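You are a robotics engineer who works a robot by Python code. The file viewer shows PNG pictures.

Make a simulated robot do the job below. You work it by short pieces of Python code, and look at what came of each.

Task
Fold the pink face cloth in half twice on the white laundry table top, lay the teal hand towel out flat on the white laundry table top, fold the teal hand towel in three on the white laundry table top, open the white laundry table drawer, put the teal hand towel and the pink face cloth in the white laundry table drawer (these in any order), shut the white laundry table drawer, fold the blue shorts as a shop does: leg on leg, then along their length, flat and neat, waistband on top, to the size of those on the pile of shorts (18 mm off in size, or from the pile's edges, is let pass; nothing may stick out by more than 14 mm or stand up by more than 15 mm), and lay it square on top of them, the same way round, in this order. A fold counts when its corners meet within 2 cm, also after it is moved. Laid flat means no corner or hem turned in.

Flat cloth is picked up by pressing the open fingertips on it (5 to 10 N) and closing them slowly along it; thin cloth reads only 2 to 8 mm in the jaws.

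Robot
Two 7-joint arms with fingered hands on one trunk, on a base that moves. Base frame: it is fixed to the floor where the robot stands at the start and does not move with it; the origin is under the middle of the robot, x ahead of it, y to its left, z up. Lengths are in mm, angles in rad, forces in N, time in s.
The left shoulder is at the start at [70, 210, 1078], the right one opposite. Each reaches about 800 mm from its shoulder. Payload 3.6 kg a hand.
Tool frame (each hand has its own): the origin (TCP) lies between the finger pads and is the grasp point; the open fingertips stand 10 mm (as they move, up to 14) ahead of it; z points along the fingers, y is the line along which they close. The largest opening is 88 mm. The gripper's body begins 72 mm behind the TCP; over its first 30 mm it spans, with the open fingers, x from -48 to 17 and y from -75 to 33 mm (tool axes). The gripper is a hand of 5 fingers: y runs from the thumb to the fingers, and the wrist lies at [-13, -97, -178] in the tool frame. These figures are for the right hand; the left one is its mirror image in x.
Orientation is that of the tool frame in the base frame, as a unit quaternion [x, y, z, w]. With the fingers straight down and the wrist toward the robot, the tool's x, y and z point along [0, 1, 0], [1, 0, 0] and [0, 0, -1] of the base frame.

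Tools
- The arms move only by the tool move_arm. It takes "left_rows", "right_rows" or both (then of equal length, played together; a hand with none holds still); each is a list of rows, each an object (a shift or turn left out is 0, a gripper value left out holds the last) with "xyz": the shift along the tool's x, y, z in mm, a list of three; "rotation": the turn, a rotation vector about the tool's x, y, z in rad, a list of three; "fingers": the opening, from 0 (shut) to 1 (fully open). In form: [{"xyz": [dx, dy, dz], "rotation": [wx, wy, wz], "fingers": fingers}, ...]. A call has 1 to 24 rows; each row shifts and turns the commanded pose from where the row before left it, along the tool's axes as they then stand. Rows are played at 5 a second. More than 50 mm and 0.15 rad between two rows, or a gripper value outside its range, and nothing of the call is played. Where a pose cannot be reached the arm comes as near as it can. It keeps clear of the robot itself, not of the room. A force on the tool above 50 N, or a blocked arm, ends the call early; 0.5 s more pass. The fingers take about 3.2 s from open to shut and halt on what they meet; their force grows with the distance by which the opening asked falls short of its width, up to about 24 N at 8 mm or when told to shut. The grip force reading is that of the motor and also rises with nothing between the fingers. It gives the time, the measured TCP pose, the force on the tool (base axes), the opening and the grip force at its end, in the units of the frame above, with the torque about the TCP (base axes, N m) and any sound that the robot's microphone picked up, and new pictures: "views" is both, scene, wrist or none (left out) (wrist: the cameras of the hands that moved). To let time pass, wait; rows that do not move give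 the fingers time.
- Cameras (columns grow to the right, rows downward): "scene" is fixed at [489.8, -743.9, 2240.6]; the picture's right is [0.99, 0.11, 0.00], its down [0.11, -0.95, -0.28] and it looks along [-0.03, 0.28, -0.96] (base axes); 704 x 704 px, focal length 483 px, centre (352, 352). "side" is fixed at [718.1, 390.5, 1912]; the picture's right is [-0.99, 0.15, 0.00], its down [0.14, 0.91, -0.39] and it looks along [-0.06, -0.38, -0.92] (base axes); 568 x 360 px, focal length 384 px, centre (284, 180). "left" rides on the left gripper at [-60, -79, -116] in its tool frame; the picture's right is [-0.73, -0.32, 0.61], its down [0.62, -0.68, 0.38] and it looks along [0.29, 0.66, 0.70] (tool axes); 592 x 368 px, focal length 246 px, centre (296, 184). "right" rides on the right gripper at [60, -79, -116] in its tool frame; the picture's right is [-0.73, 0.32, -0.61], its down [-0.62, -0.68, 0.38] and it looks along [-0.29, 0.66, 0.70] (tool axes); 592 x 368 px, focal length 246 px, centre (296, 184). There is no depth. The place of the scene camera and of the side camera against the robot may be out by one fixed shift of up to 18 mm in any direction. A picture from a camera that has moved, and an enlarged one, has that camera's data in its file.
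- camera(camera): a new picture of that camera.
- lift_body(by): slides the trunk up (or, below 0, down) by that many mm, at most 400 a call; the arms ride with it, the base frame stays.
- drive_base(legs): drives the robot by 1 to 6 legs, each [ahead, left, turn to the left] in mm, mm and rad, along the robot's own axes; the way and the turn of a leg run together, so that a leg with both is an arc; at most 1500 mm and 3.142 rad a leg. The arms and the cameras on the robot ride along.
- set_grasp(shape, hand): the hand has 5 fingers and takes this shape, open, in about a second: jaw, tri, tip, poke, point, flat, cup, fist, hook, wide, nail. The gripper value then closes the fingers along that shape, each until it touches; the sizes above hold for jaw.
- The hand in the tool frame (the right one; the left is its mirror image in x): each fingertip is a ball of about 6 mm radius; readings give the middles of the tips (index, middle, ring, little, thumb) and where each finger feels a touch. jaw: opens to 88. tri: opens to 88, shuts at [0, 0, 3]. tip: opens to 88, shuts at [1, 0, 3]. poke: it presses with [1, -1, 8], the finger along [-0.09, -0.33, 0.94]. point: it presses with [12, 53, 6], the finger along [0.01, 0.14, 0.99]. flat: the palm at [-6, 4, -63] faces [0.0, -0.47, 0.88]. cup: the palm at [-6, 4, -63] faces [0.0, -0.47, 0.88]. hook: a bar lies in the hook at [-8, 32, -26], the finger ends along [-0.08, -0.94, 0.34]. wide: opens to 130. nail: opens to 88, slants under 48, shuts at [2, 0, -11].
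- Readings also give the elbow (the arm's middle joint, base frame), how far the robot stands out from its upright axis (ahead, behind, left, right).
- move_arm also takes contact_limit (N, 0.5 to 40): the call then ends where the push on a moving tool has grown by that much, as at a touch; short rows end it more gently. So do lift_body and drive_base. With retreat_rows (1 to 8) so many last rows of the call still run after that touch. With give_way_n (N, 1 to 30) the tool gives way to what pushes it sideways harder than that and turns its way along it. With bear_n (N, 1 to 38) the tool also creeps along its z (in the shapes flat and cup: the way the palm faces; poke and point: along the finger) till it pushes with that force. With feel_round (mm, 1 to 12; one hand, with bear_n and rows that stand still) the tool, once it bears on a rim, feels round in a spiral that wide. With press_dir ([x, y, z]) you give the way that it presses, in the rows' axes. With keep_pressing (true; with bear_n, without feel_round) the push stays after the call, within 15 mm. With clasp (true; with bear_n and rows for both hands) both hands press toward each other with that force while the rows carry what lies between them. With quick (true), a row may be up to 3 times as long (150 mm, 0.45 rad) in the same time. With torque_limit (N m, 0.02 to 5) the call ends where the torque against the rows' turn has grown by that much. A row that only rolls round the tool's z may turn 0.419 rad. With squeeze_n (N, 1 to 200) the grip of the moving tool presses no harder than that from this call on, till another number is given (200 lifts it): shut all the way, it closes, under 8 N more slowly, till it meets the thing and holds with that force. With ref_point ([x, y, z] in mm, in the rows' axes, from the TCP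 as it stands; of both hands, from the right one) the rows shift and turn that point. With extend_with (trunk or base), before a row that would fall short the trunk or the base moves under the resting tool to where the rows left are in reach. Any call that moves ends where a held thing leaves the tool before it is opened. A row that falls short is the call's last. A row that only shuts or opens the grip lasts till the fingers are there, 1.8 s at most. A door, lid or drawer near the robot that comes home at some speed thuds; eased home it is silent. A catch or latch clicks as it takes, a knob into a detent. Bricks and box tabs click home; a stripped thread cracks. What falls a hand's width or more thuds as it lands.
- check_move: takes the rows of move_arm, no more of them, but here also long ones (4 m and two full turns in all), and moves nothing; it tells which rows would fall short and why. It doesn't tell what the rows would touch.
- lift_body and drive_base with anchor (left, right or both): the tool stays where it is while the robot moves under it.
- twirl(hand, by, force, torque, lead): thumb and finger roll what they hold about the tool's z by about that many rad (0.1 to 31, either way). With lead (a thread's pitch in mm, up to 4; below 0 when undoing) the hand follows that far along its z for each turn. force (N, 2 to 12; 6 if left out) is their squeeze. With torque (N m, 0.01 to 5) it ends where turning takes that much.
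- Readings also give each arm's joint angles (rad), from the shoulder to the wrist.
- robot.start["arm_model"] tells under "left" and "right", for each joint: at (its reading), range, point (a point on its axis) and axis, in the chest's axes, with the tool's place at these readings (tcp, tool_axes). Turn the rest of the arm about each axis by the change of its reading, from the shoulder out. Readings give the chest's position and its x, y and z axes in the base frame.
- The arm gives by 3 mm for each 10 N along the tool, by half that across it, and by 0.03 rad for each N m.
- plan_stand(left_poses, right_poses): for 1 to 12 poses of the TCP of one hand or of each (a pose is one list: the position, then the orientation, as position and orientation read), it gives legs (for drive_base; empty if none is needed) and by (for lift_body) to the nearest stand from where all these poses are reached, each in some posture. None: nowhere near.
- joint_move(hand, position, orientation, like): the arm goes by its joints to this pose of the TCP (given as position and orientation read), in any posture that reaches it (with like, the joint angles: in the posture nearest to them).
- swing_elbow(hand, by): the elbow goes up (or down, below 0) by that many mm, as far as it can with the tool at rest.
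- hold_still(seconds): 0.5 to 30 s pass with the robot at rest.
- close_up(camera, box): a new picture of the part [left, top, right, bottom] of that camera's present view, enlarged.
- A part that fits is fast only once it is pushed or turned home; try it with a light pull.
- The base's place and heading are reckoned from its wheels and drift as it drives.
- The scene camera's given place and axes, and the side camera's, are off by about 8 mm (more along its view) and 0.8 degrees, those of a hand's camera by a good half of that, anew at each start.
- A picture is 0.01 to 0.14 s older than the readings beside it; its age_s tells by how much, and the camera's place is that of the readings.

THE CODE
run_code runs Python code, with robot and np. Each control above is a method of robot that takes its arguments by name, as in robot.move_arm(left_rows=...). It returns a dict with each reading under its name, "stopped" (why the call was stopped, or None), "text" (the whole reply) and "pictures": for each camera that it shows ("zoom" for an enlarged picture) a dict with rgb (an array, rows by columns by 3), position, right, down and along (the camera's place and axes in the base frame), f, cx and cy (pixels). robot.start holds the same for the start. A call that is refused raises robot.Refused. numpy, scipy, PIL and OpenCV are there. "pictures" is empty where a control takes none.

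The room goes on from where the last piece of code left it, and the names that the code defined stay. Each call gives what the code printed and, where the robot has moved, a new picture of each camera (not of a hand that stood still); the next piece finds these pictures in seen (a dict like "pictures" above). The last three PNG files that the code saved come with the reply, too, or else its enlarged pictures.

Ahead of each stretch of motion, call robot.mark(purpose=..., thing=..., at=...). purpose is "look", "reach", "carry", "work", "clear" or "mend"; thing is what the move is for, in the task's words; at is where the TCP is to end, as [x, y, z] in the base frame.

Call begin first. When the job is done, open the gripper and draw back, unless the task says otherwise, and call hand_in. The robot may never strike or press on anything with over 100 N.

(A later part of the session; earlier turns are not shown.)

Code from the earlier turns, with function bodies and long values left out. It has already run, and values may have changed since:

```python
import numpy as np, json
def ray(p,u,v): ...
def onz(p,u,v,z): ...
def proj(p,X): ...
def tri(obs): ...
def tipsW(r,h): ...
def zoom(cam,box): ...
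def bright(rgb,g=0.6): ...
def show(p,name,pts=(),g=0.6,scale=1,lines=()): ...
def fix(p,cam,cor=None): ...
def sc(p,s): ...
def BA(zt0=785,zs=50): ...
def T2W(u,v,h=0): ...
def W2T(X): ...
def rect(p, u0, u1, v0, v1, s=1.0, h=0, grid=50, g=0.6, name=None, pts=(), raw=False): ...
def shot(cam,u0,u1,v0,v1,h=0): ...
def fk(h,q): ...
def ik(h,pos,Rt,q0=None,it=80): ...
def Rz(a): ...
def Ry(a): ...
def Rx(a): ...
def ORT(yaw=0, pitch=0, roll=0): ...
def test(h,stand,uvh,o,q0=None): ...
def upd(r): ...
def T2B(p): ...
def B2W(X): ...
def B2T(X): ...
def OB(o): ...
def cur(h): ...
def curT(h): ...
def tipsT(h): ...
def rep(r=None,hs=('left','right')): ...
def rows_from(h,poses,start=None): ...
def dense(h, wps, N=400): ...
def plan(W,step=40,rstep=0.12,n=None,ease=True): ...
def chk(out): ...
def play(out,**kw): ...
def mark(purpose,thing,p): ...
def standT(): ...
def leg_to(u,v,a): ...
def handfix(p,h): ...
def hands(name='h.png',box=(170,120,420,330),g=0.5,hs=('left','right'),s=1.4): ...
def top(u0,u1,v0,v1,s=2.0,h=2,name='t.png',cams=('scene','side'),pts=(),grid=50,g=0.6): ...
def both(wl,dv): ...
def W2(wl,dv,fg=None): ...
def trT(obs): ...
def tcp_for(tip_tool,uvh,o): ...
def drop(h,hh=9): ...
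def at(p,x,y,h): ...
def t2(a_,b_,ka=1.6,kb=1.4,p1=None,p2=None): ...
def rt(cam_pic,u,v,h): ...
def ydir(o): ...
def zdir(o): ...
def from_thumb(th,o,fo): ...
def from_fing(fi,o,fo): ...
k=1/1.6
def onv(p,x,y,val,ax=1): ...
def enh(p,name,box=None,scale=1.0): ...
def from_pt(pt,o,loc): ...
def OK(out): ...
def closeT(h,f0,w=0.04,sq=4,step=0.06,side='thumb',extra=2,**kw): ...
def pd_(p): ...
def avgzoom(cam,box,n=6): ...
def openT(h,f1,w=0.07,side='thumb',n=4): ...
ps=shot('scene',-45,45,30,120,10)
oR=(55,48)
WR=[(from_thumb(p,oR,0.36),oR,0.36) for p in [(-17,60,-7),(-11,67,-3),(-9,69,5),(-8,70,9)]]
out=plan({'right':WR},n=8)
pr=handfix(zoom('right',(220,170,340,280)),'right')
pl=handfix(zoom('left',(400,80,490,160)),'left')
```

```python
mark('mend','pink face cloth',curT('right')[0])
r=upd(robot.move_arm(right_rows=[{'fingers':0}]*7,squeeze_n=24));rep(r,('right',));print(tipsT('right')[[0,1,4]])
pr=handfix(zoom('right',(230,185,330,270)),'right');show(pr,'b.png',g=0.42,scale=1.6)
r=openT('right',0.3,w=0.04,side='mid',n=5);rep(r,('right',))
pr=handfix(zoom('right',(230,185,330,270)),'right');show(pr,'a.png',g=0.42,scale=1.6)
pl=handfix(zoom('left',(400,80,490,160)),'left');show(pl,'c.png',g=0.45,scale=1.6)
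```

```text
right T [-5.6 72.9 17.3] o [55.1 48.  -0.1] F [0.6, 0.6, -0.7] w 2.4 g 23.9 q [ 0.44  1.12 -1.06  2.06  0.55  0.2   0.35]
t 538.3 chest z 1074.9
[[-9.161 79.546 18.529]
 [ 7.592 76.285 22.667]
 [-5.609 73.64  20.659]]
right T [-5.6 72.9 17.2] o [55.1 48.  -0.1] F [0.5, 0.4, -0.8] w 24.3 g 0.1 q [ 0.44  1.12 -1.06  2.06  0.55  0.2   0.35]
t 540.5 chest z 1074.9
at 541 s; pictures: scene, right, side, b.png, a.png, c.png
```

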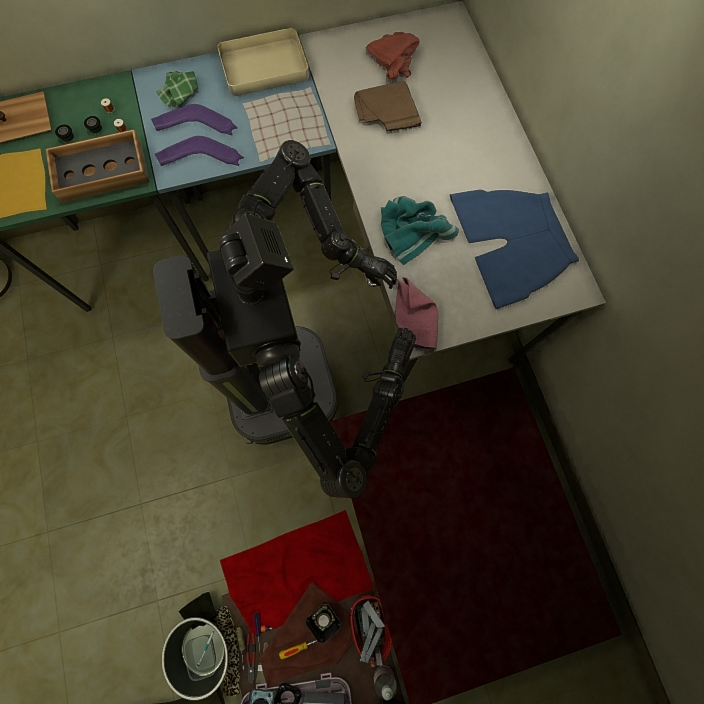

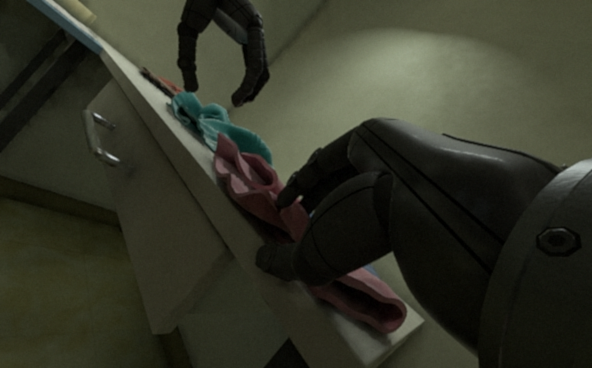

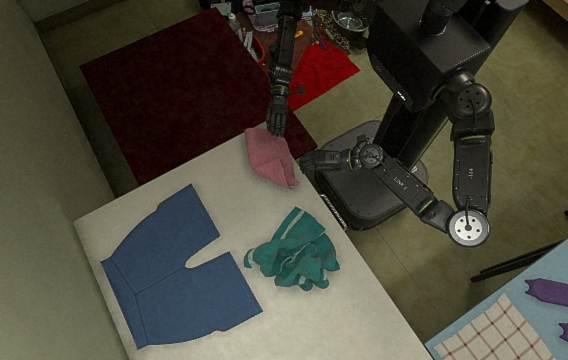

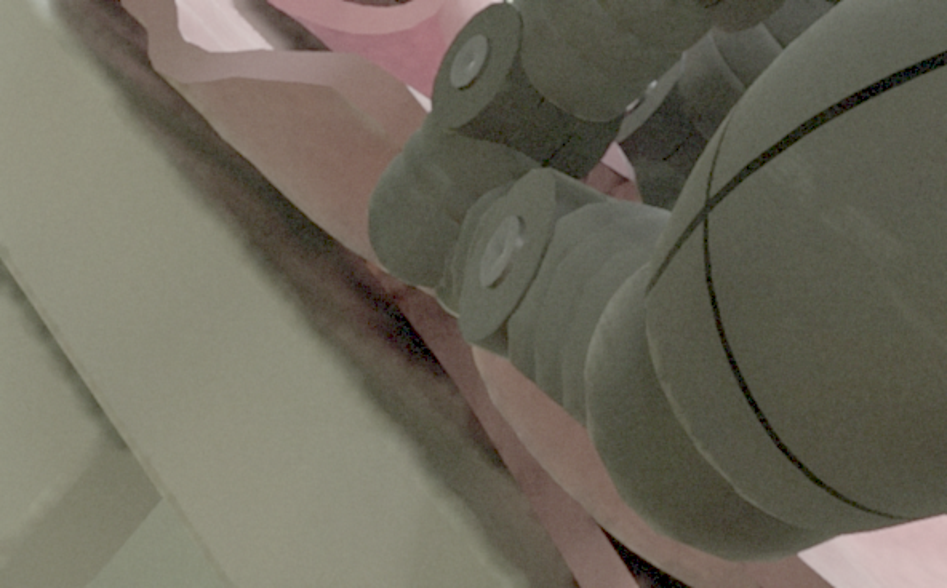

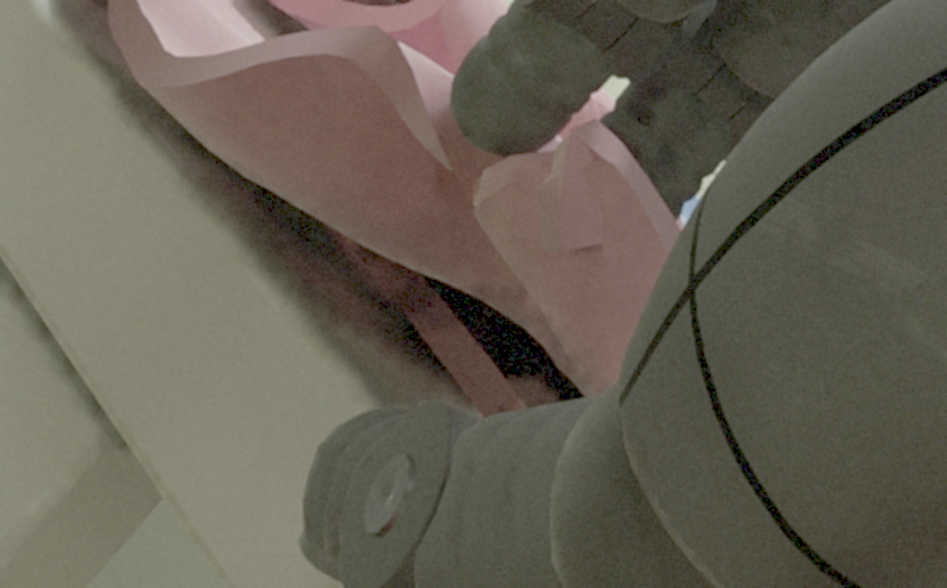

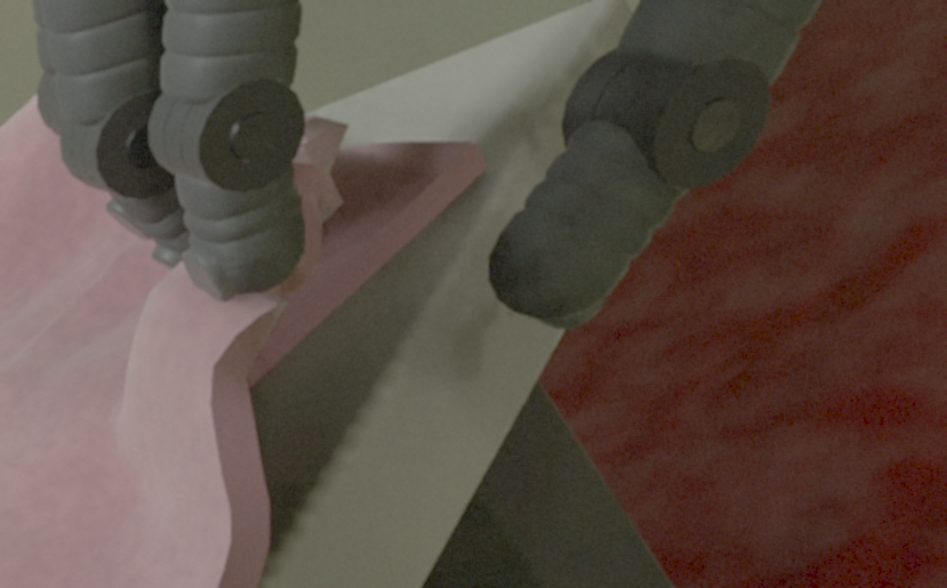

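```python
p_,_=curT('right')
out=plan({'right':[(p_+[-4,-4,14],oR,0.35),(p_+[-16,-20,24],oR,0.35),(p_+[-22,-30,16],oR,0.35)]},step=12)
mark('clear','pink face cloth',p_+[-22,-30,16])
if OK(out):
    r=play(out);rep(r)
pr=handfix(zoom('right',(240,170,350,270)),'right');show(pr,'a.png',g=0.42,scale=1.6)
pl=handfix(zoom('left',(390,80,480,160)),'left');show(pl,'c.png',g=0.45,scale=1.6)
ps=shot('scene',-35,55,35,125,10);show(ps,'b.png',scale=1.3)
```

```text
7 rows: every row is in reach
right fingertips at the last pose, as now bent (base frame): [[625.0, -266.0, 825.0], [638.0, -270.0, 825.0], [651.0, -275.0, 827.0], [663.0, -284.0, 836.0], [624.0, -294.0, 796.0]]
left T [ -9.6 235.2  63. ] o [-37.9  27.8  -0.2] F [0.1, 1.3, 0.5] w 31.5 g 0.0 q [ 1.15  1.01 -1.63  2.42  0.05 -0.83  1.29]
right T [-28.   43.7  33.2] o [55.2 48.1 -0.3] F [0.6, 0.7, -1.6] w 27.6 g 0.0 q [ 0.36  1.26 -1.    2.14  0.59  0.26  0.34]
t 542.3 chest z 1074.9
at 542 s; pictures: scene, right, side, a.png, c.png, b.png
```

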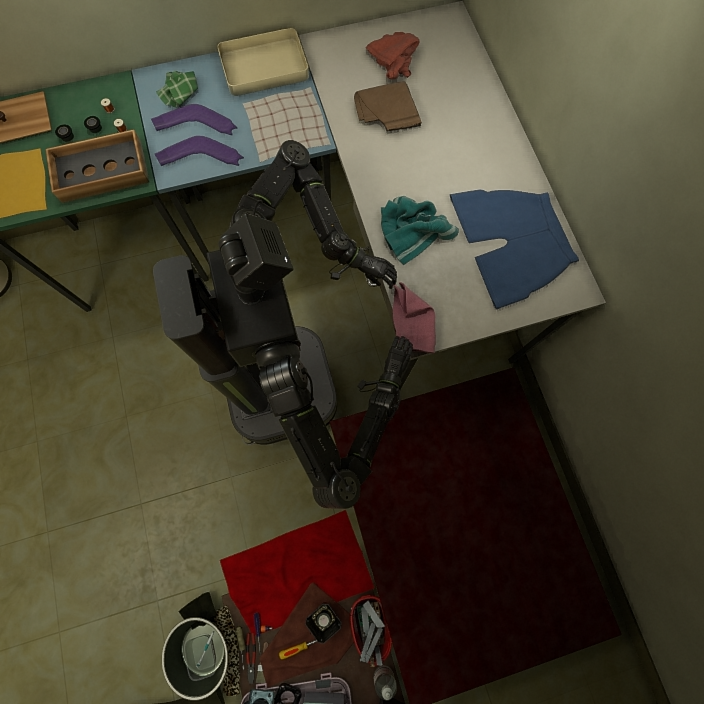

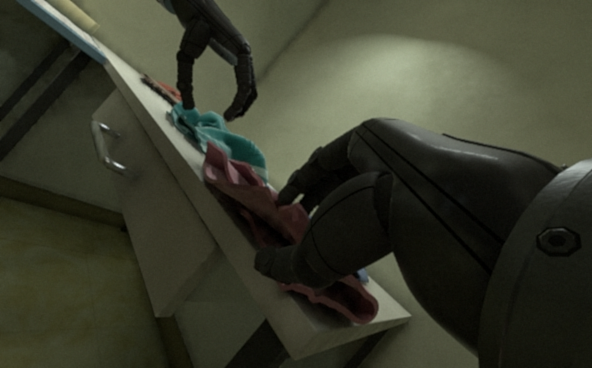

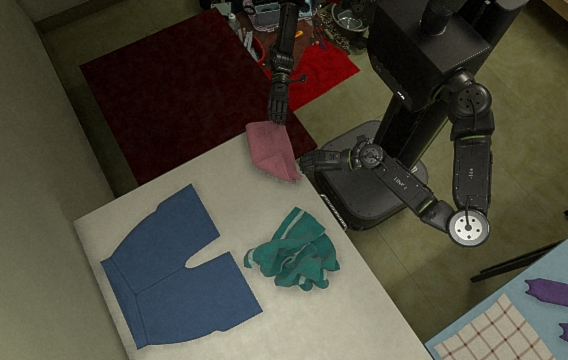

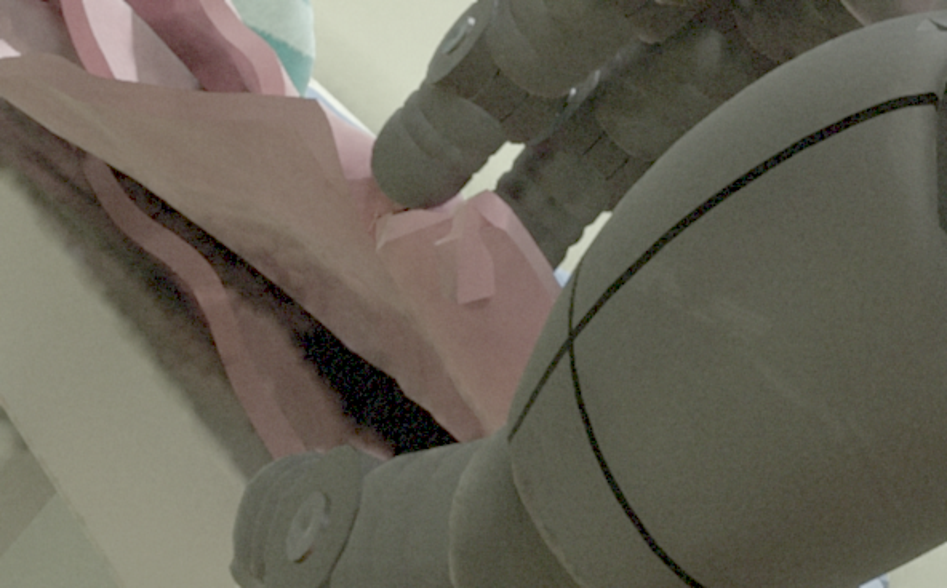

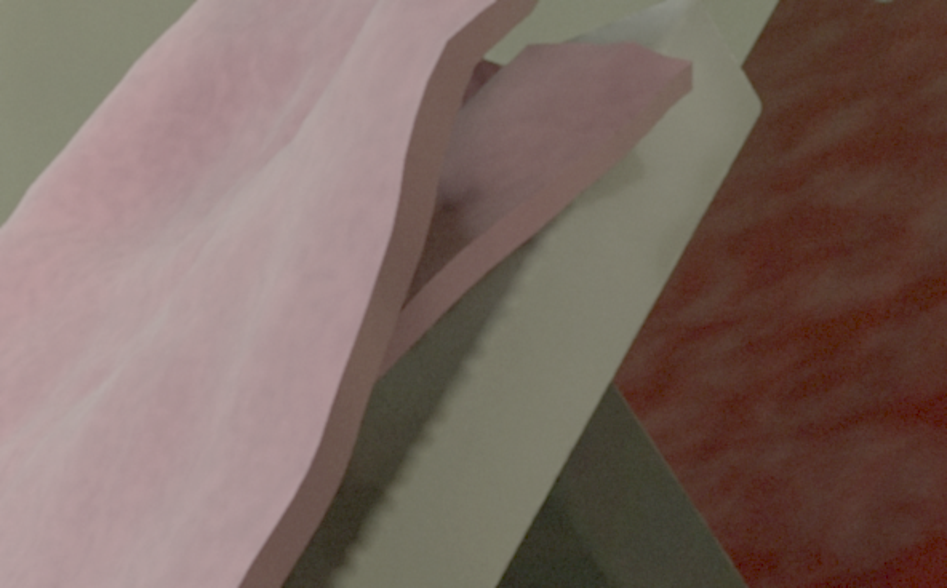

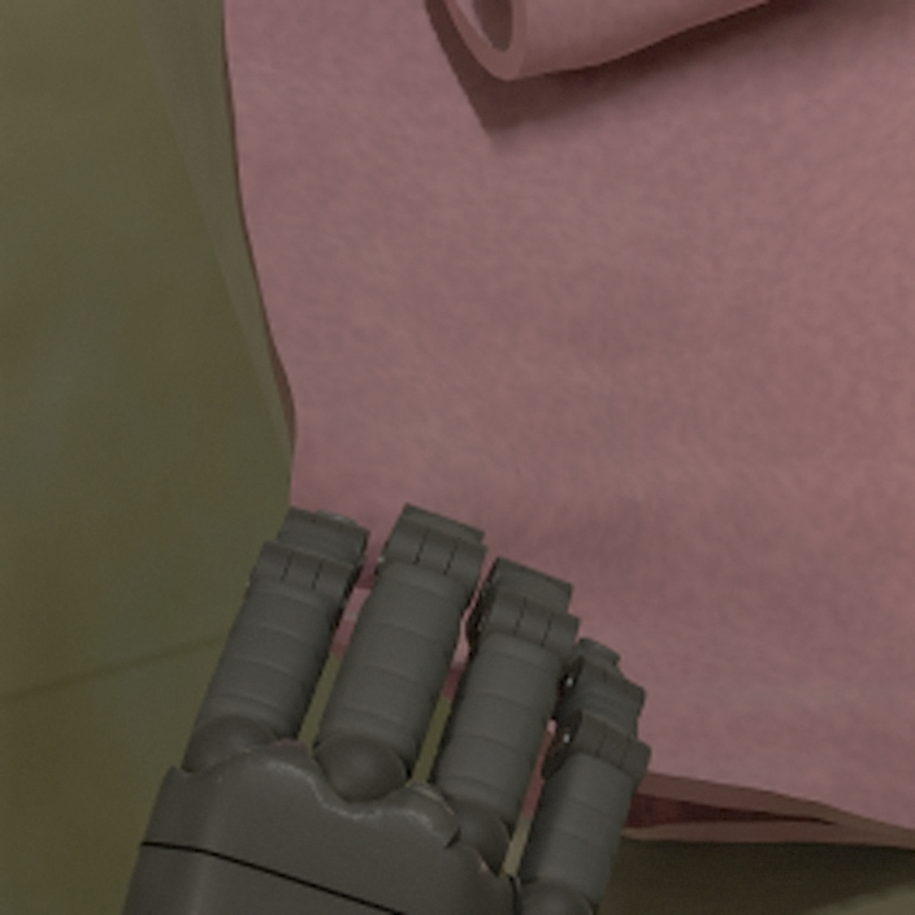

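```python
for hnd in ['left','right']:
    print(hnd, curT(hnd)); print(np.round(tipsT(hnd),1))
top(-80,320,-80,320,2,5,'top.png')
```

```text
left (array([ -9.552, 235.169,  63.   ]), array([-37.865,  27.837,  -0.192]))
[[  3.4 219.3  70.3]
 [ 11.  229.9  69.3]
 [ 21.1 240.7  72.4]
 [ 25.4 253.2  83.1]
 [-23.6 246.4  50.8]]
right (array([-27.973,  43.683,  33.2  ]), array([55.163, 48.096, -0.27 ]))
[[-22.   61.7  46.2]
 [-10.9  51.8  46.9]
 [ -1.3  42.1  50.1]
 [  6.3  29.3  57.1]
 [-34.4  33.9  15.1]]
at 542 s; pictures: top.png
```

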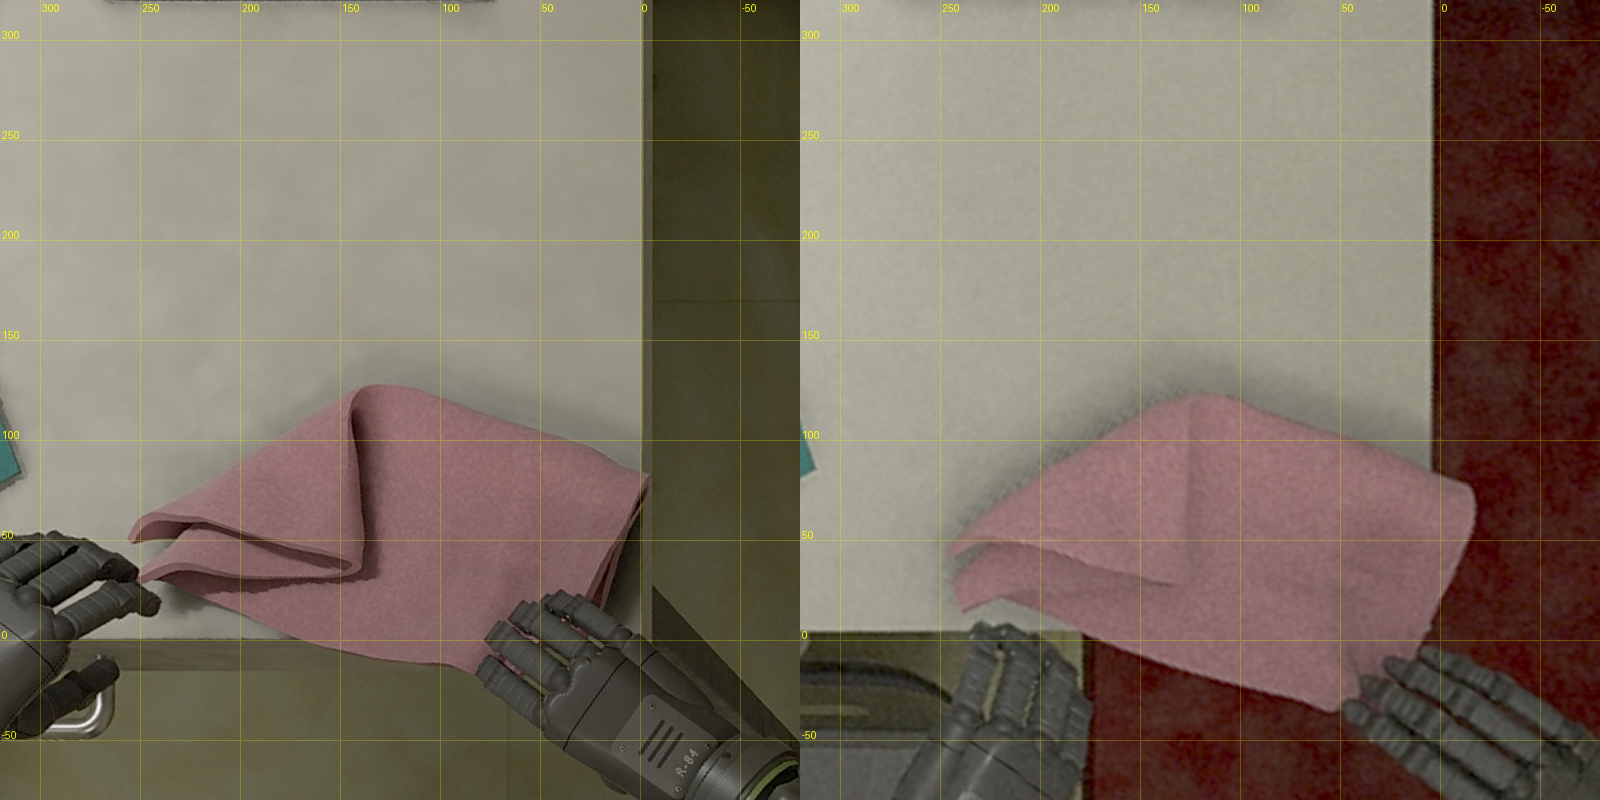

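```python
pr=handfix(robot.camera(camera='right')['pictures']['right'],'right') if True else None
pl=handfix(robot.camera(camera='left')['pictures']['left'],'left')
show(pr,'r.png',scale=2.4); show(pl,'l.png',scale=2.4)
```

```text
at 542 s; pictures: r.png, l.png
```

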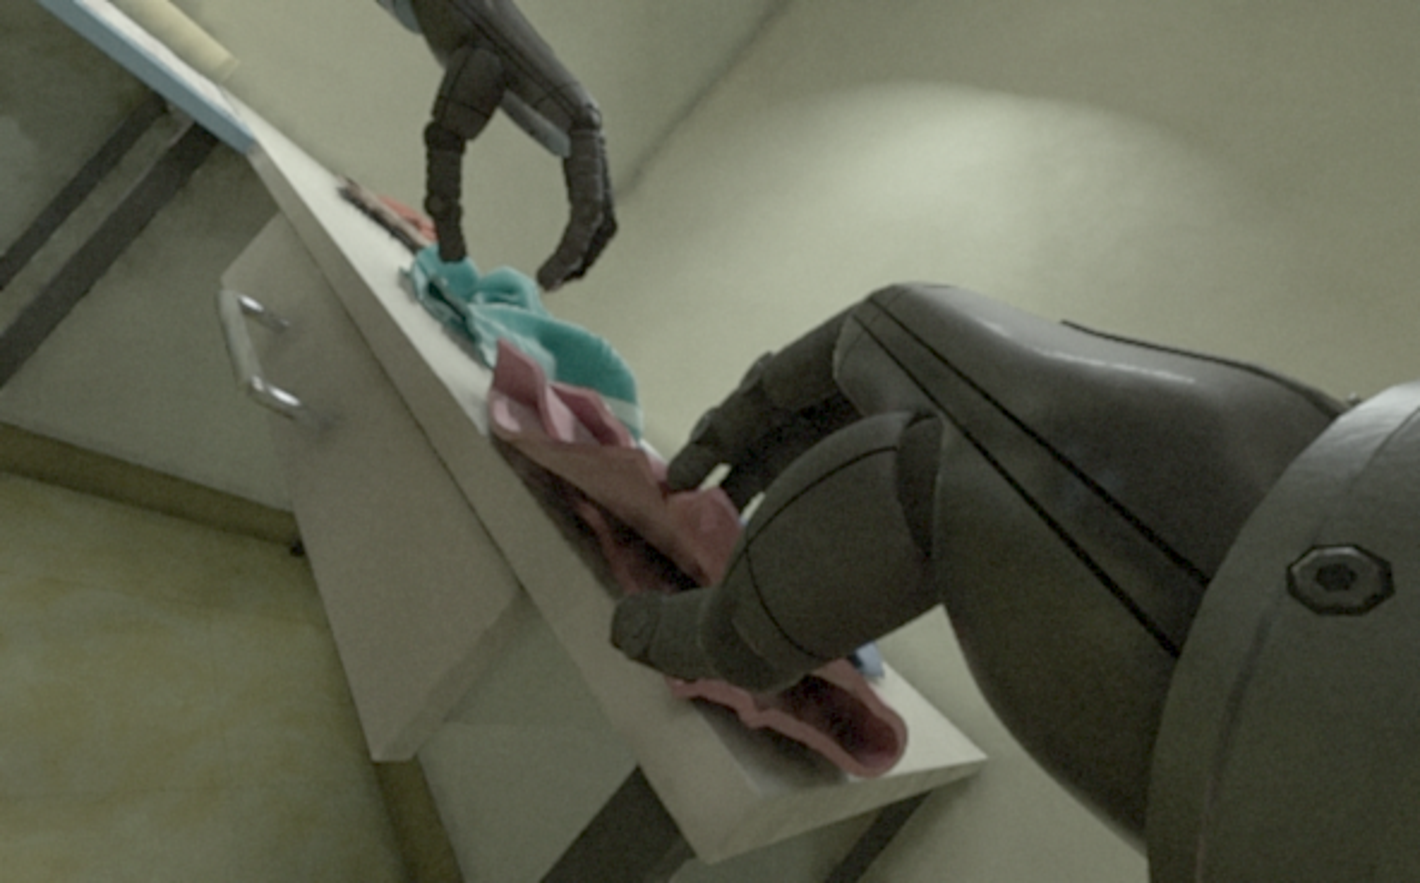

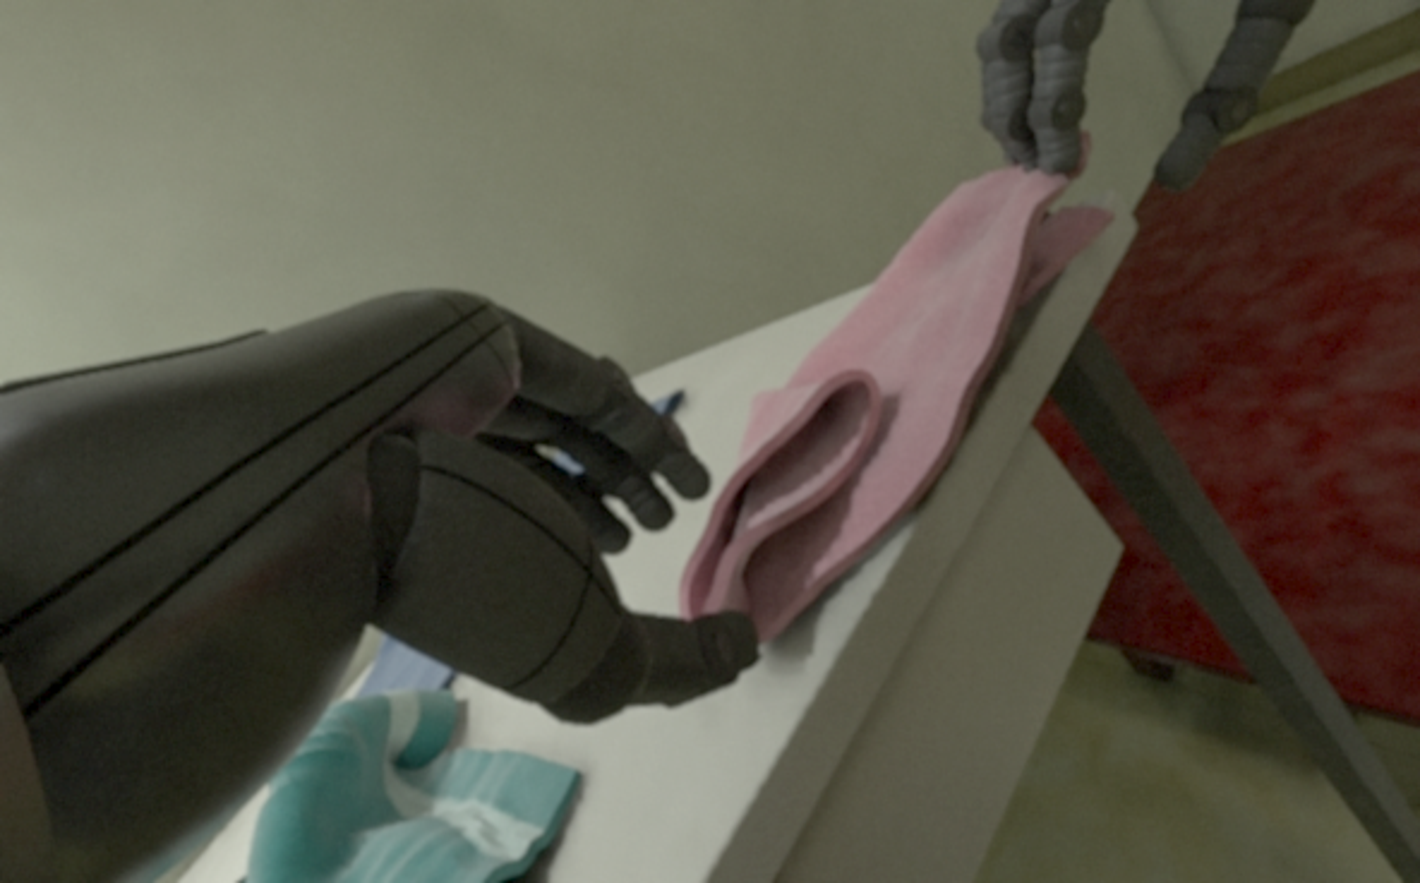

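```python
pl=avgzoom('left',(390,20,500,130)); show(pl,'l.png',scale=1.6)
pr=avgzoom('right',(185,120,385,330)); show(pr,'r.png',scale=1.6)
ps=shot('scene',-60,160,-30,290,10); show(ps,'s.png',scale=1.6)
print(pl['rgb'].shape,pr['rgb'].shape,ps['rgb'].shape)
```

```text
(368, 592, 3) (368, 592, 3) (704, 704, 3)
at 542 s; pictures: l.png, r.png, s.png
```

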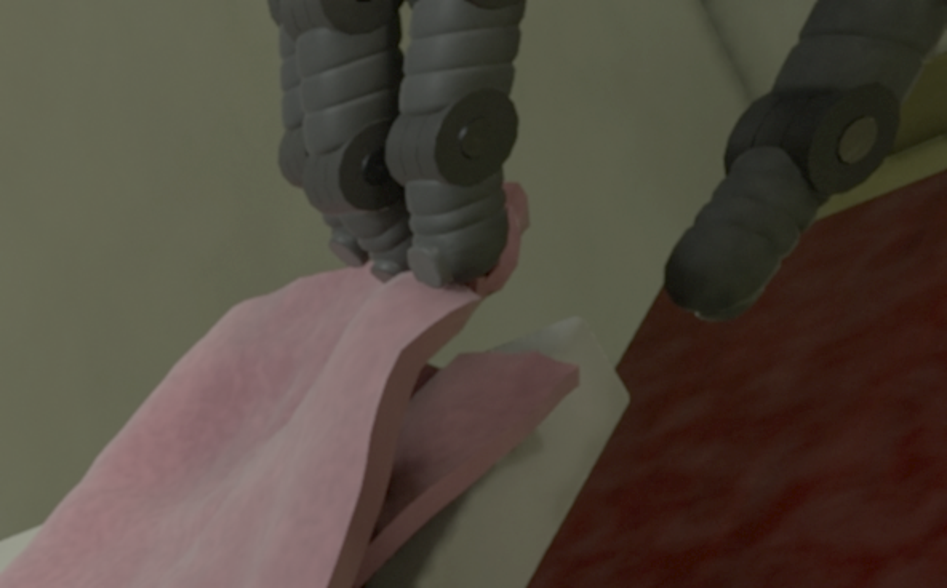

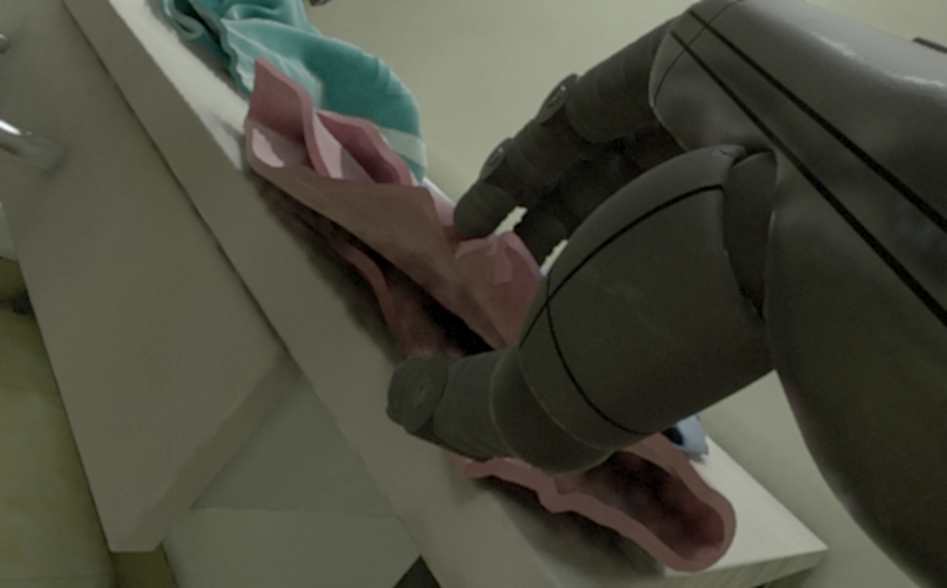

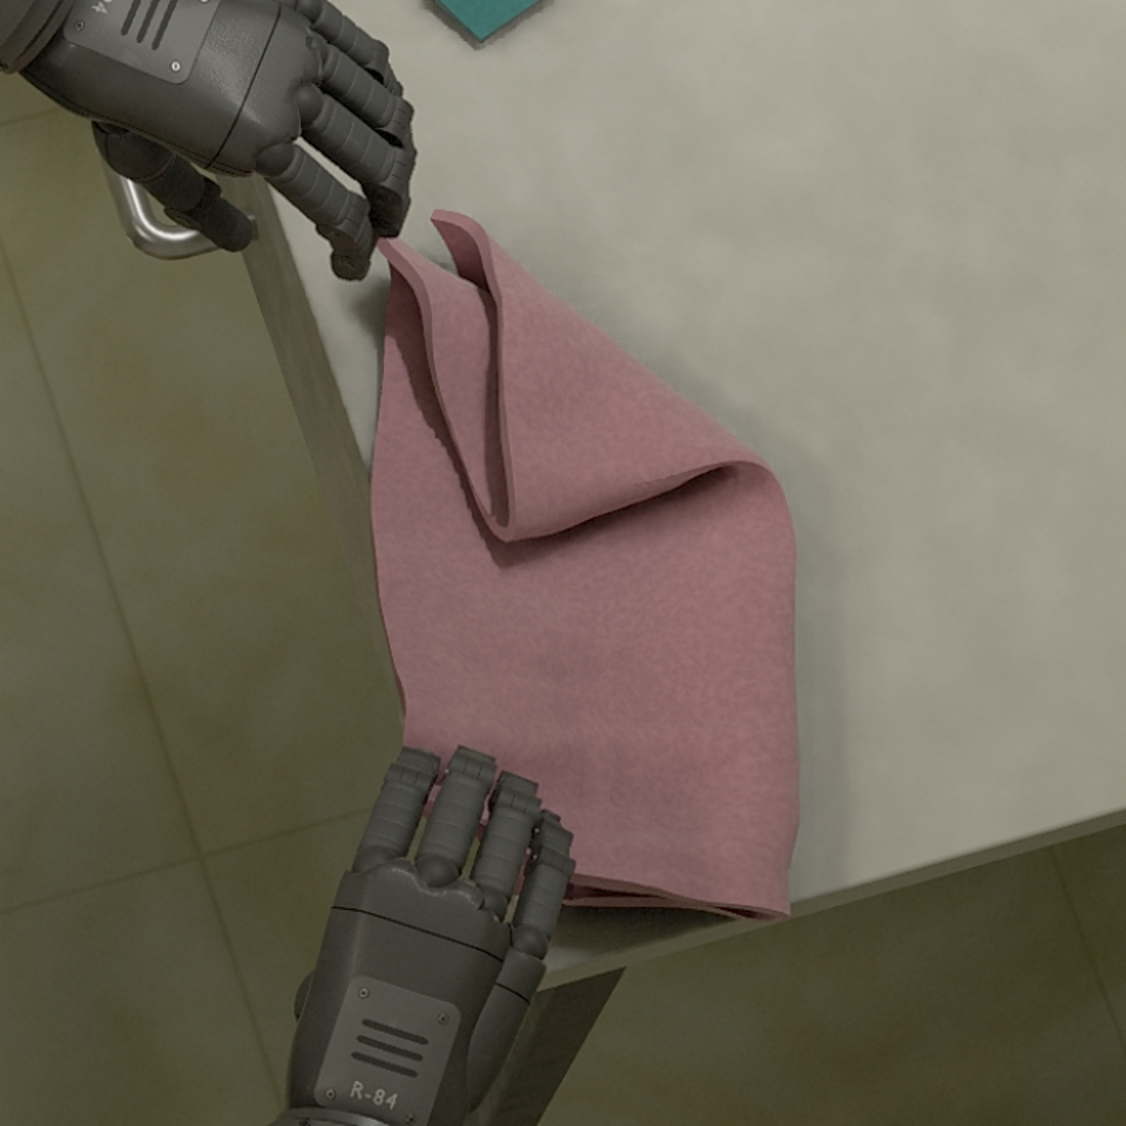

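```python
out=plan({'left':[((18,150,62),(-48,14),0.25),((33,80,34),(-55,4),0.15)]})
print(OK(out))
if OK(out):
    mark('mend','pink face cloth',(33,80,15))
    r=play(out)
    r=upd(robot.move_arm(left_rows=[{'xyz':[0,0,6]},{'xyz':[0,0,6]},{},{},{},{},{}],bear_n=7,press_dir=pd_(4),keep_pressing=True))
    rep(r)
    pl=avgzoom('left',(200,40,500,300),3); show(pl,'l.png',scale=1.6)
    pr=avgzoom('right',(185,120,385,330),3); show(pr,'r.png',scale=1.6)
    ps=shot('scene',-60,160,-30,290,10); show(ps,'s.png',scale=1.3)
```

```text
7 rows: every row is in reach
left fingertips at the last pose, as now bent (base frame): [[684.0, -241.0, 812.0], [692.0, -229.0, 812.0], [700.0, -217.0, 814.0], [708.0, -207.0, 825.0], [650.0, -214.0, 810.0]]
True
7 rows: every row is in reach
left fingertips at the last pose, as now bent (base frame): [[684.0, -241.0, 812.0], [692.0, -229.0, 812.0], [700.0, -217.0, 814.0], [708.0, -207.0, 825.0], [650.0, -214.0, 810.0]]
left T [34.4 78.6 15.9] o [-55.    4.    0.1] F [-0.9, 1.6, 6.9] w 13.5 g 0.0 q [ 1.48  0.31 -1.81  1.76  0.92 -0.76  0.81]
right T [-28.2  42.9  33.3] o [55.2 48.1 -0.3] F [0.8, 0.6, -1.3] w 27.6 g 0.1 q [ 0.36  1.26 -1.01  2.14  0.59  0.26  0.35]
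t 546.3 chest z 1074.5
at 546 s; pictures: scene, left, side, l.png, r.png, s.png
```

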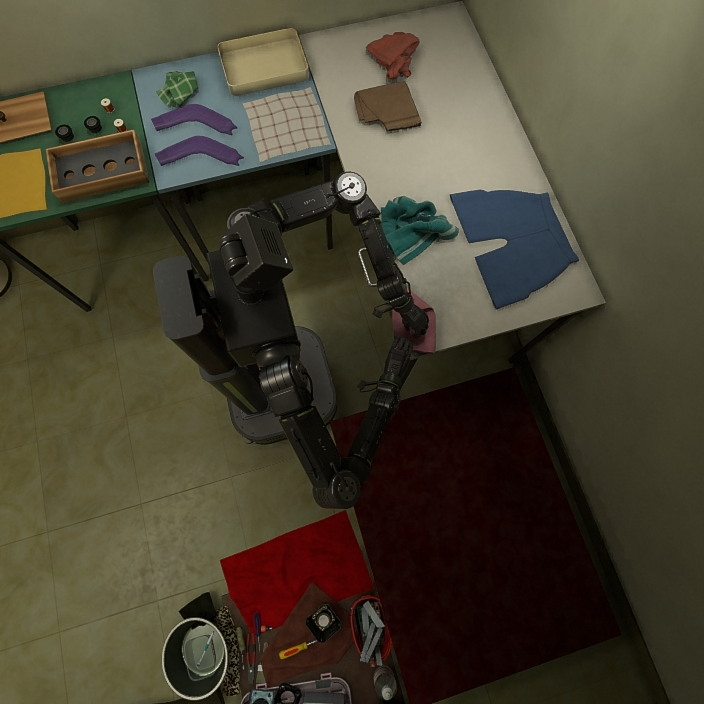

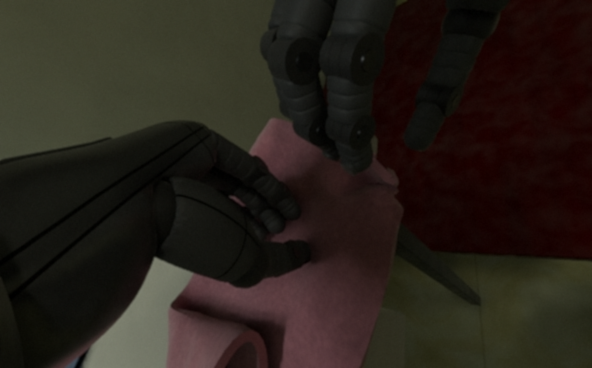

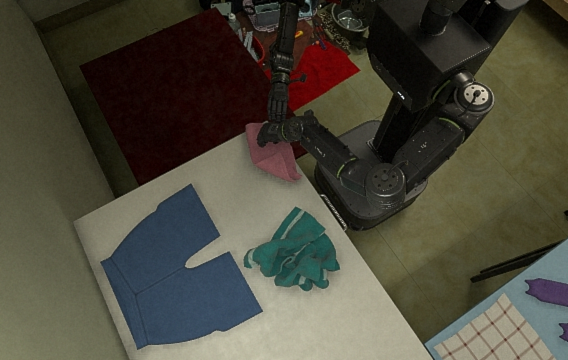

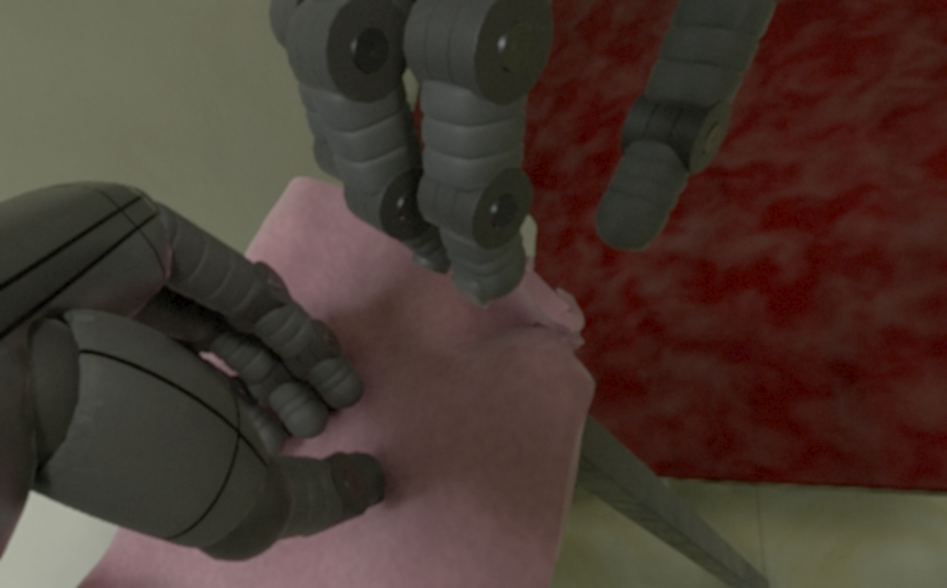

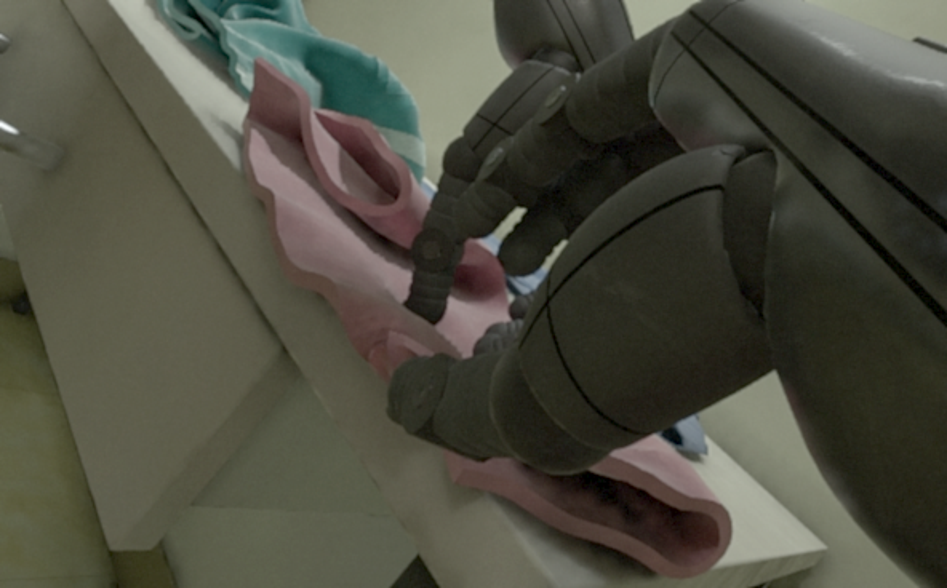

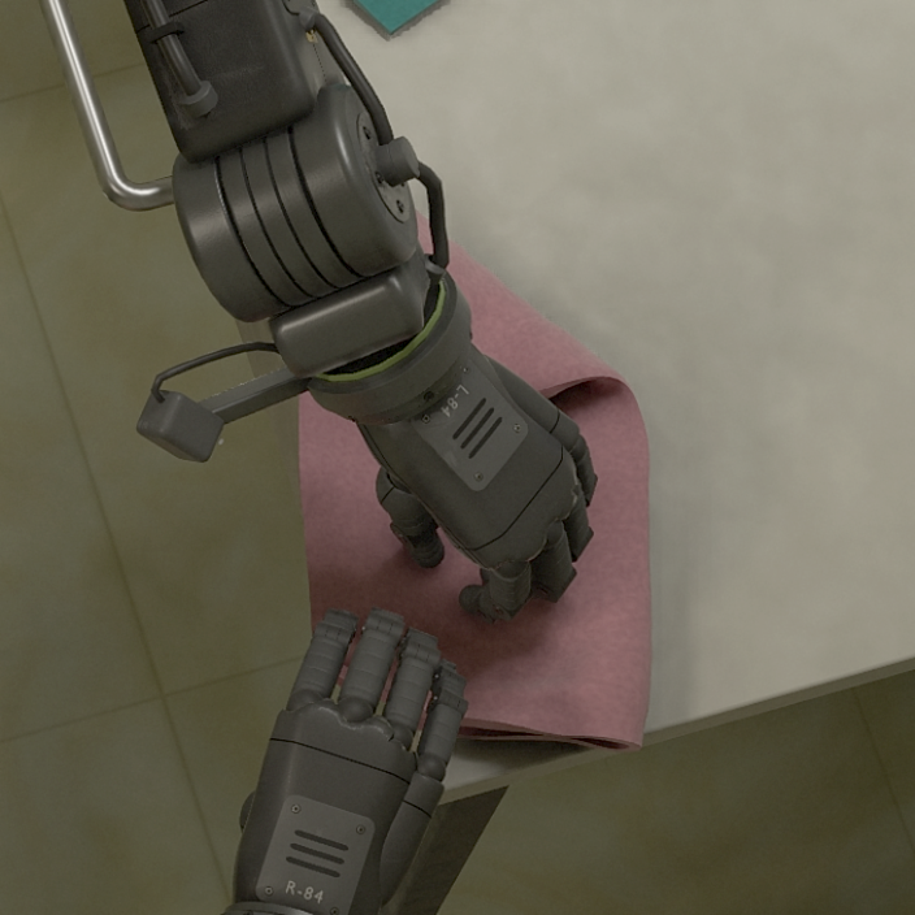

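```python
pl=avgzoom('left',(335,140,435,235),6); show(pl,'l.png',scale=2.2,g=0.45)
pr=avgzoom('right',(235,205,315,285),6); show(pr,'r.png',scale=2.2,g=0.45)
pd=shot('side',-60,80,-20,120,10); show(pd,'d.png',scale=1.6)
```

```text
at 546 s; pictures: l.png, r.png, d.png
```

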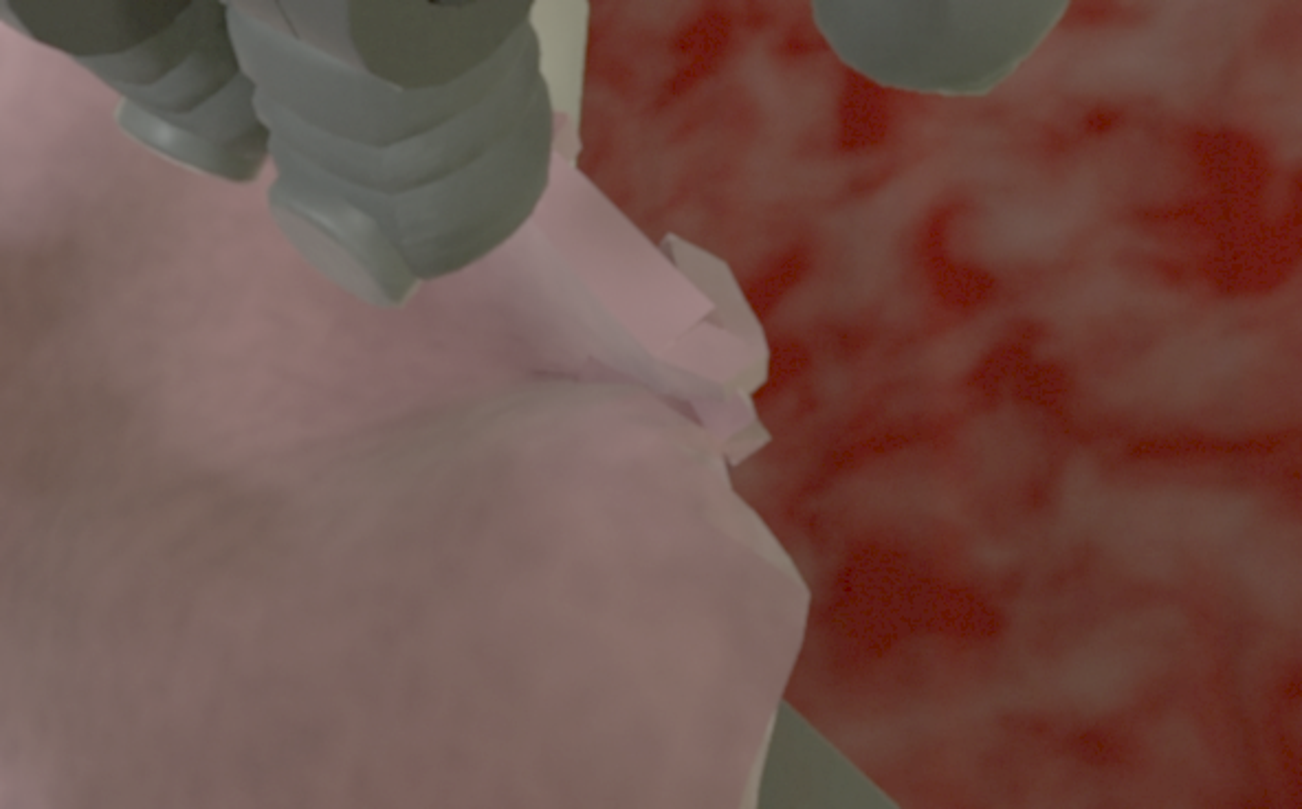

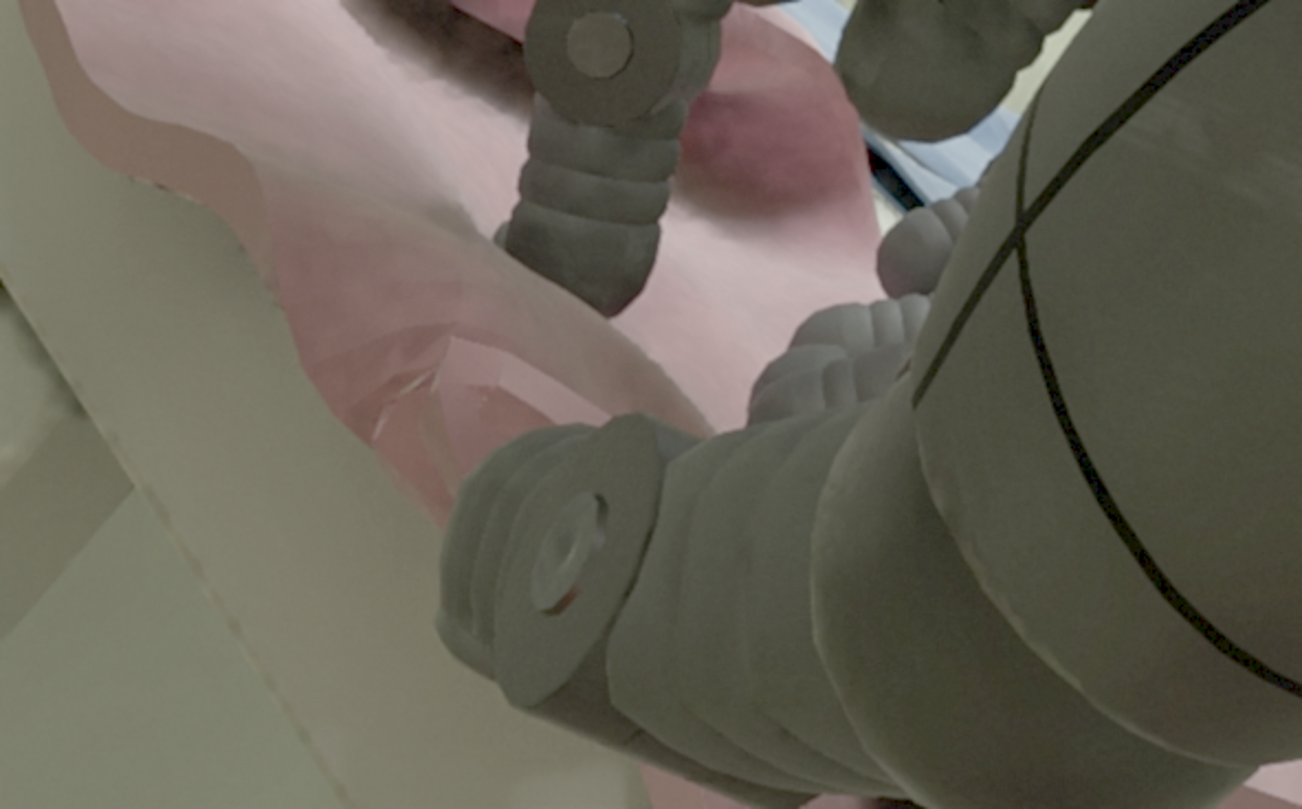

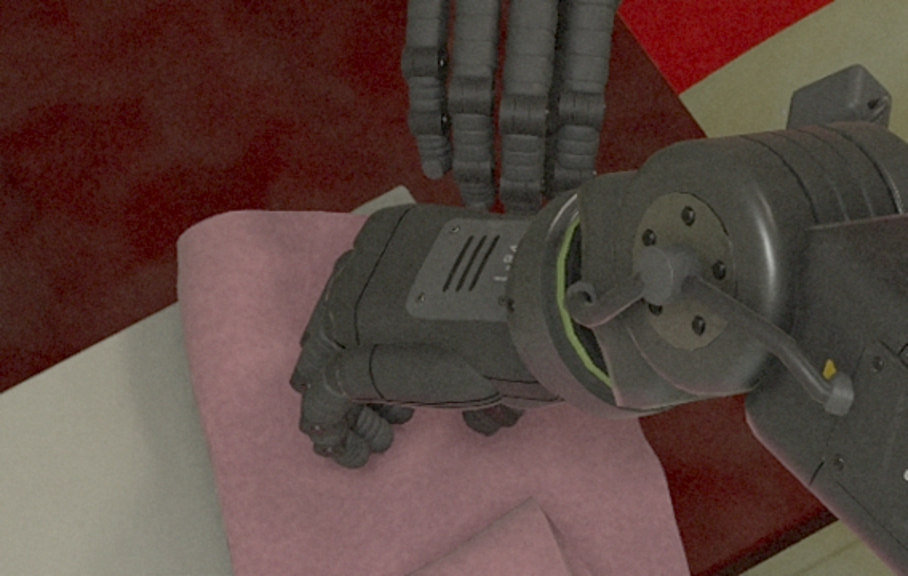

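```python
print(trT([(pl,710/2.2,305/2.2),(pr,450/2.2,338/2.2)]))
print(trT([(pl,765/2.2,438/2.2),(pr,385/2.2,440/2.2)]))
print('BR',at(pl,565/2.2,115/2.2,5))
for hh in (5,10,15,20): print(hh,at(pl,735/2.2,330/2.2,hh),at(pl,808/2.2,595/2.2,hh), at(pl,560/2.2,155/2.2,hh))
pr2=avgzoom('right',(185,120,385,330),3); pl2=handfix(robot.camera(camera='left')['pictures']['left'],'left')
ps=shot('scene',-60,160,-30,290,10)
print('TL',trT([(ps,380/1.6,240/1.6),(pr2,258/1.6,60/1.6)]))
print('FL',trT([(ps,508/1.6,538/1.6),(pr2,400/1.6,207/1.6)]))
print(np.round(tipsT('right'),1))
```

```text
(array([-23.7,  54.9,  16.3]), [2.8, 2.8])
(array([-21.9,  56.9,   6.9]), [0.9, 0.9])
BR [-6.8 30.1  5. ]
5 [-18.5  47.9   5. ] [-23.1  64.9   5. ] [-6.7 33.2  5. ]
10 [-20.4  50.7  10. ] [-24.7  66.9  10. ] [-9.1 36.6 10. ]
15 [-22.3  53.5  15. ] [-26.4  68.9  15. ] [-11.5  40.1  15. ]
20 [-24.2  56.2  20. ] [-28.1  70.9  20. ] [-13.9  43.5  20. ]
TL (array([ 21.9, 242.1,  30.2]), [2.1, 2.1])
FL (array([ 32.1, 132.8,  27.6]), [0.6, 0.6])
[[-22.2  60.9  46.3]
 [-11.1  51.   47. ]
 [ -1.5  41.3  50.2]
 [  6.1  28.5  57.2]
 [-34.6  33.1  15.2]]
at 546 s; pictures: 1035_zoom.png, 1036_zoom.png, 1038_zoom.png
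```

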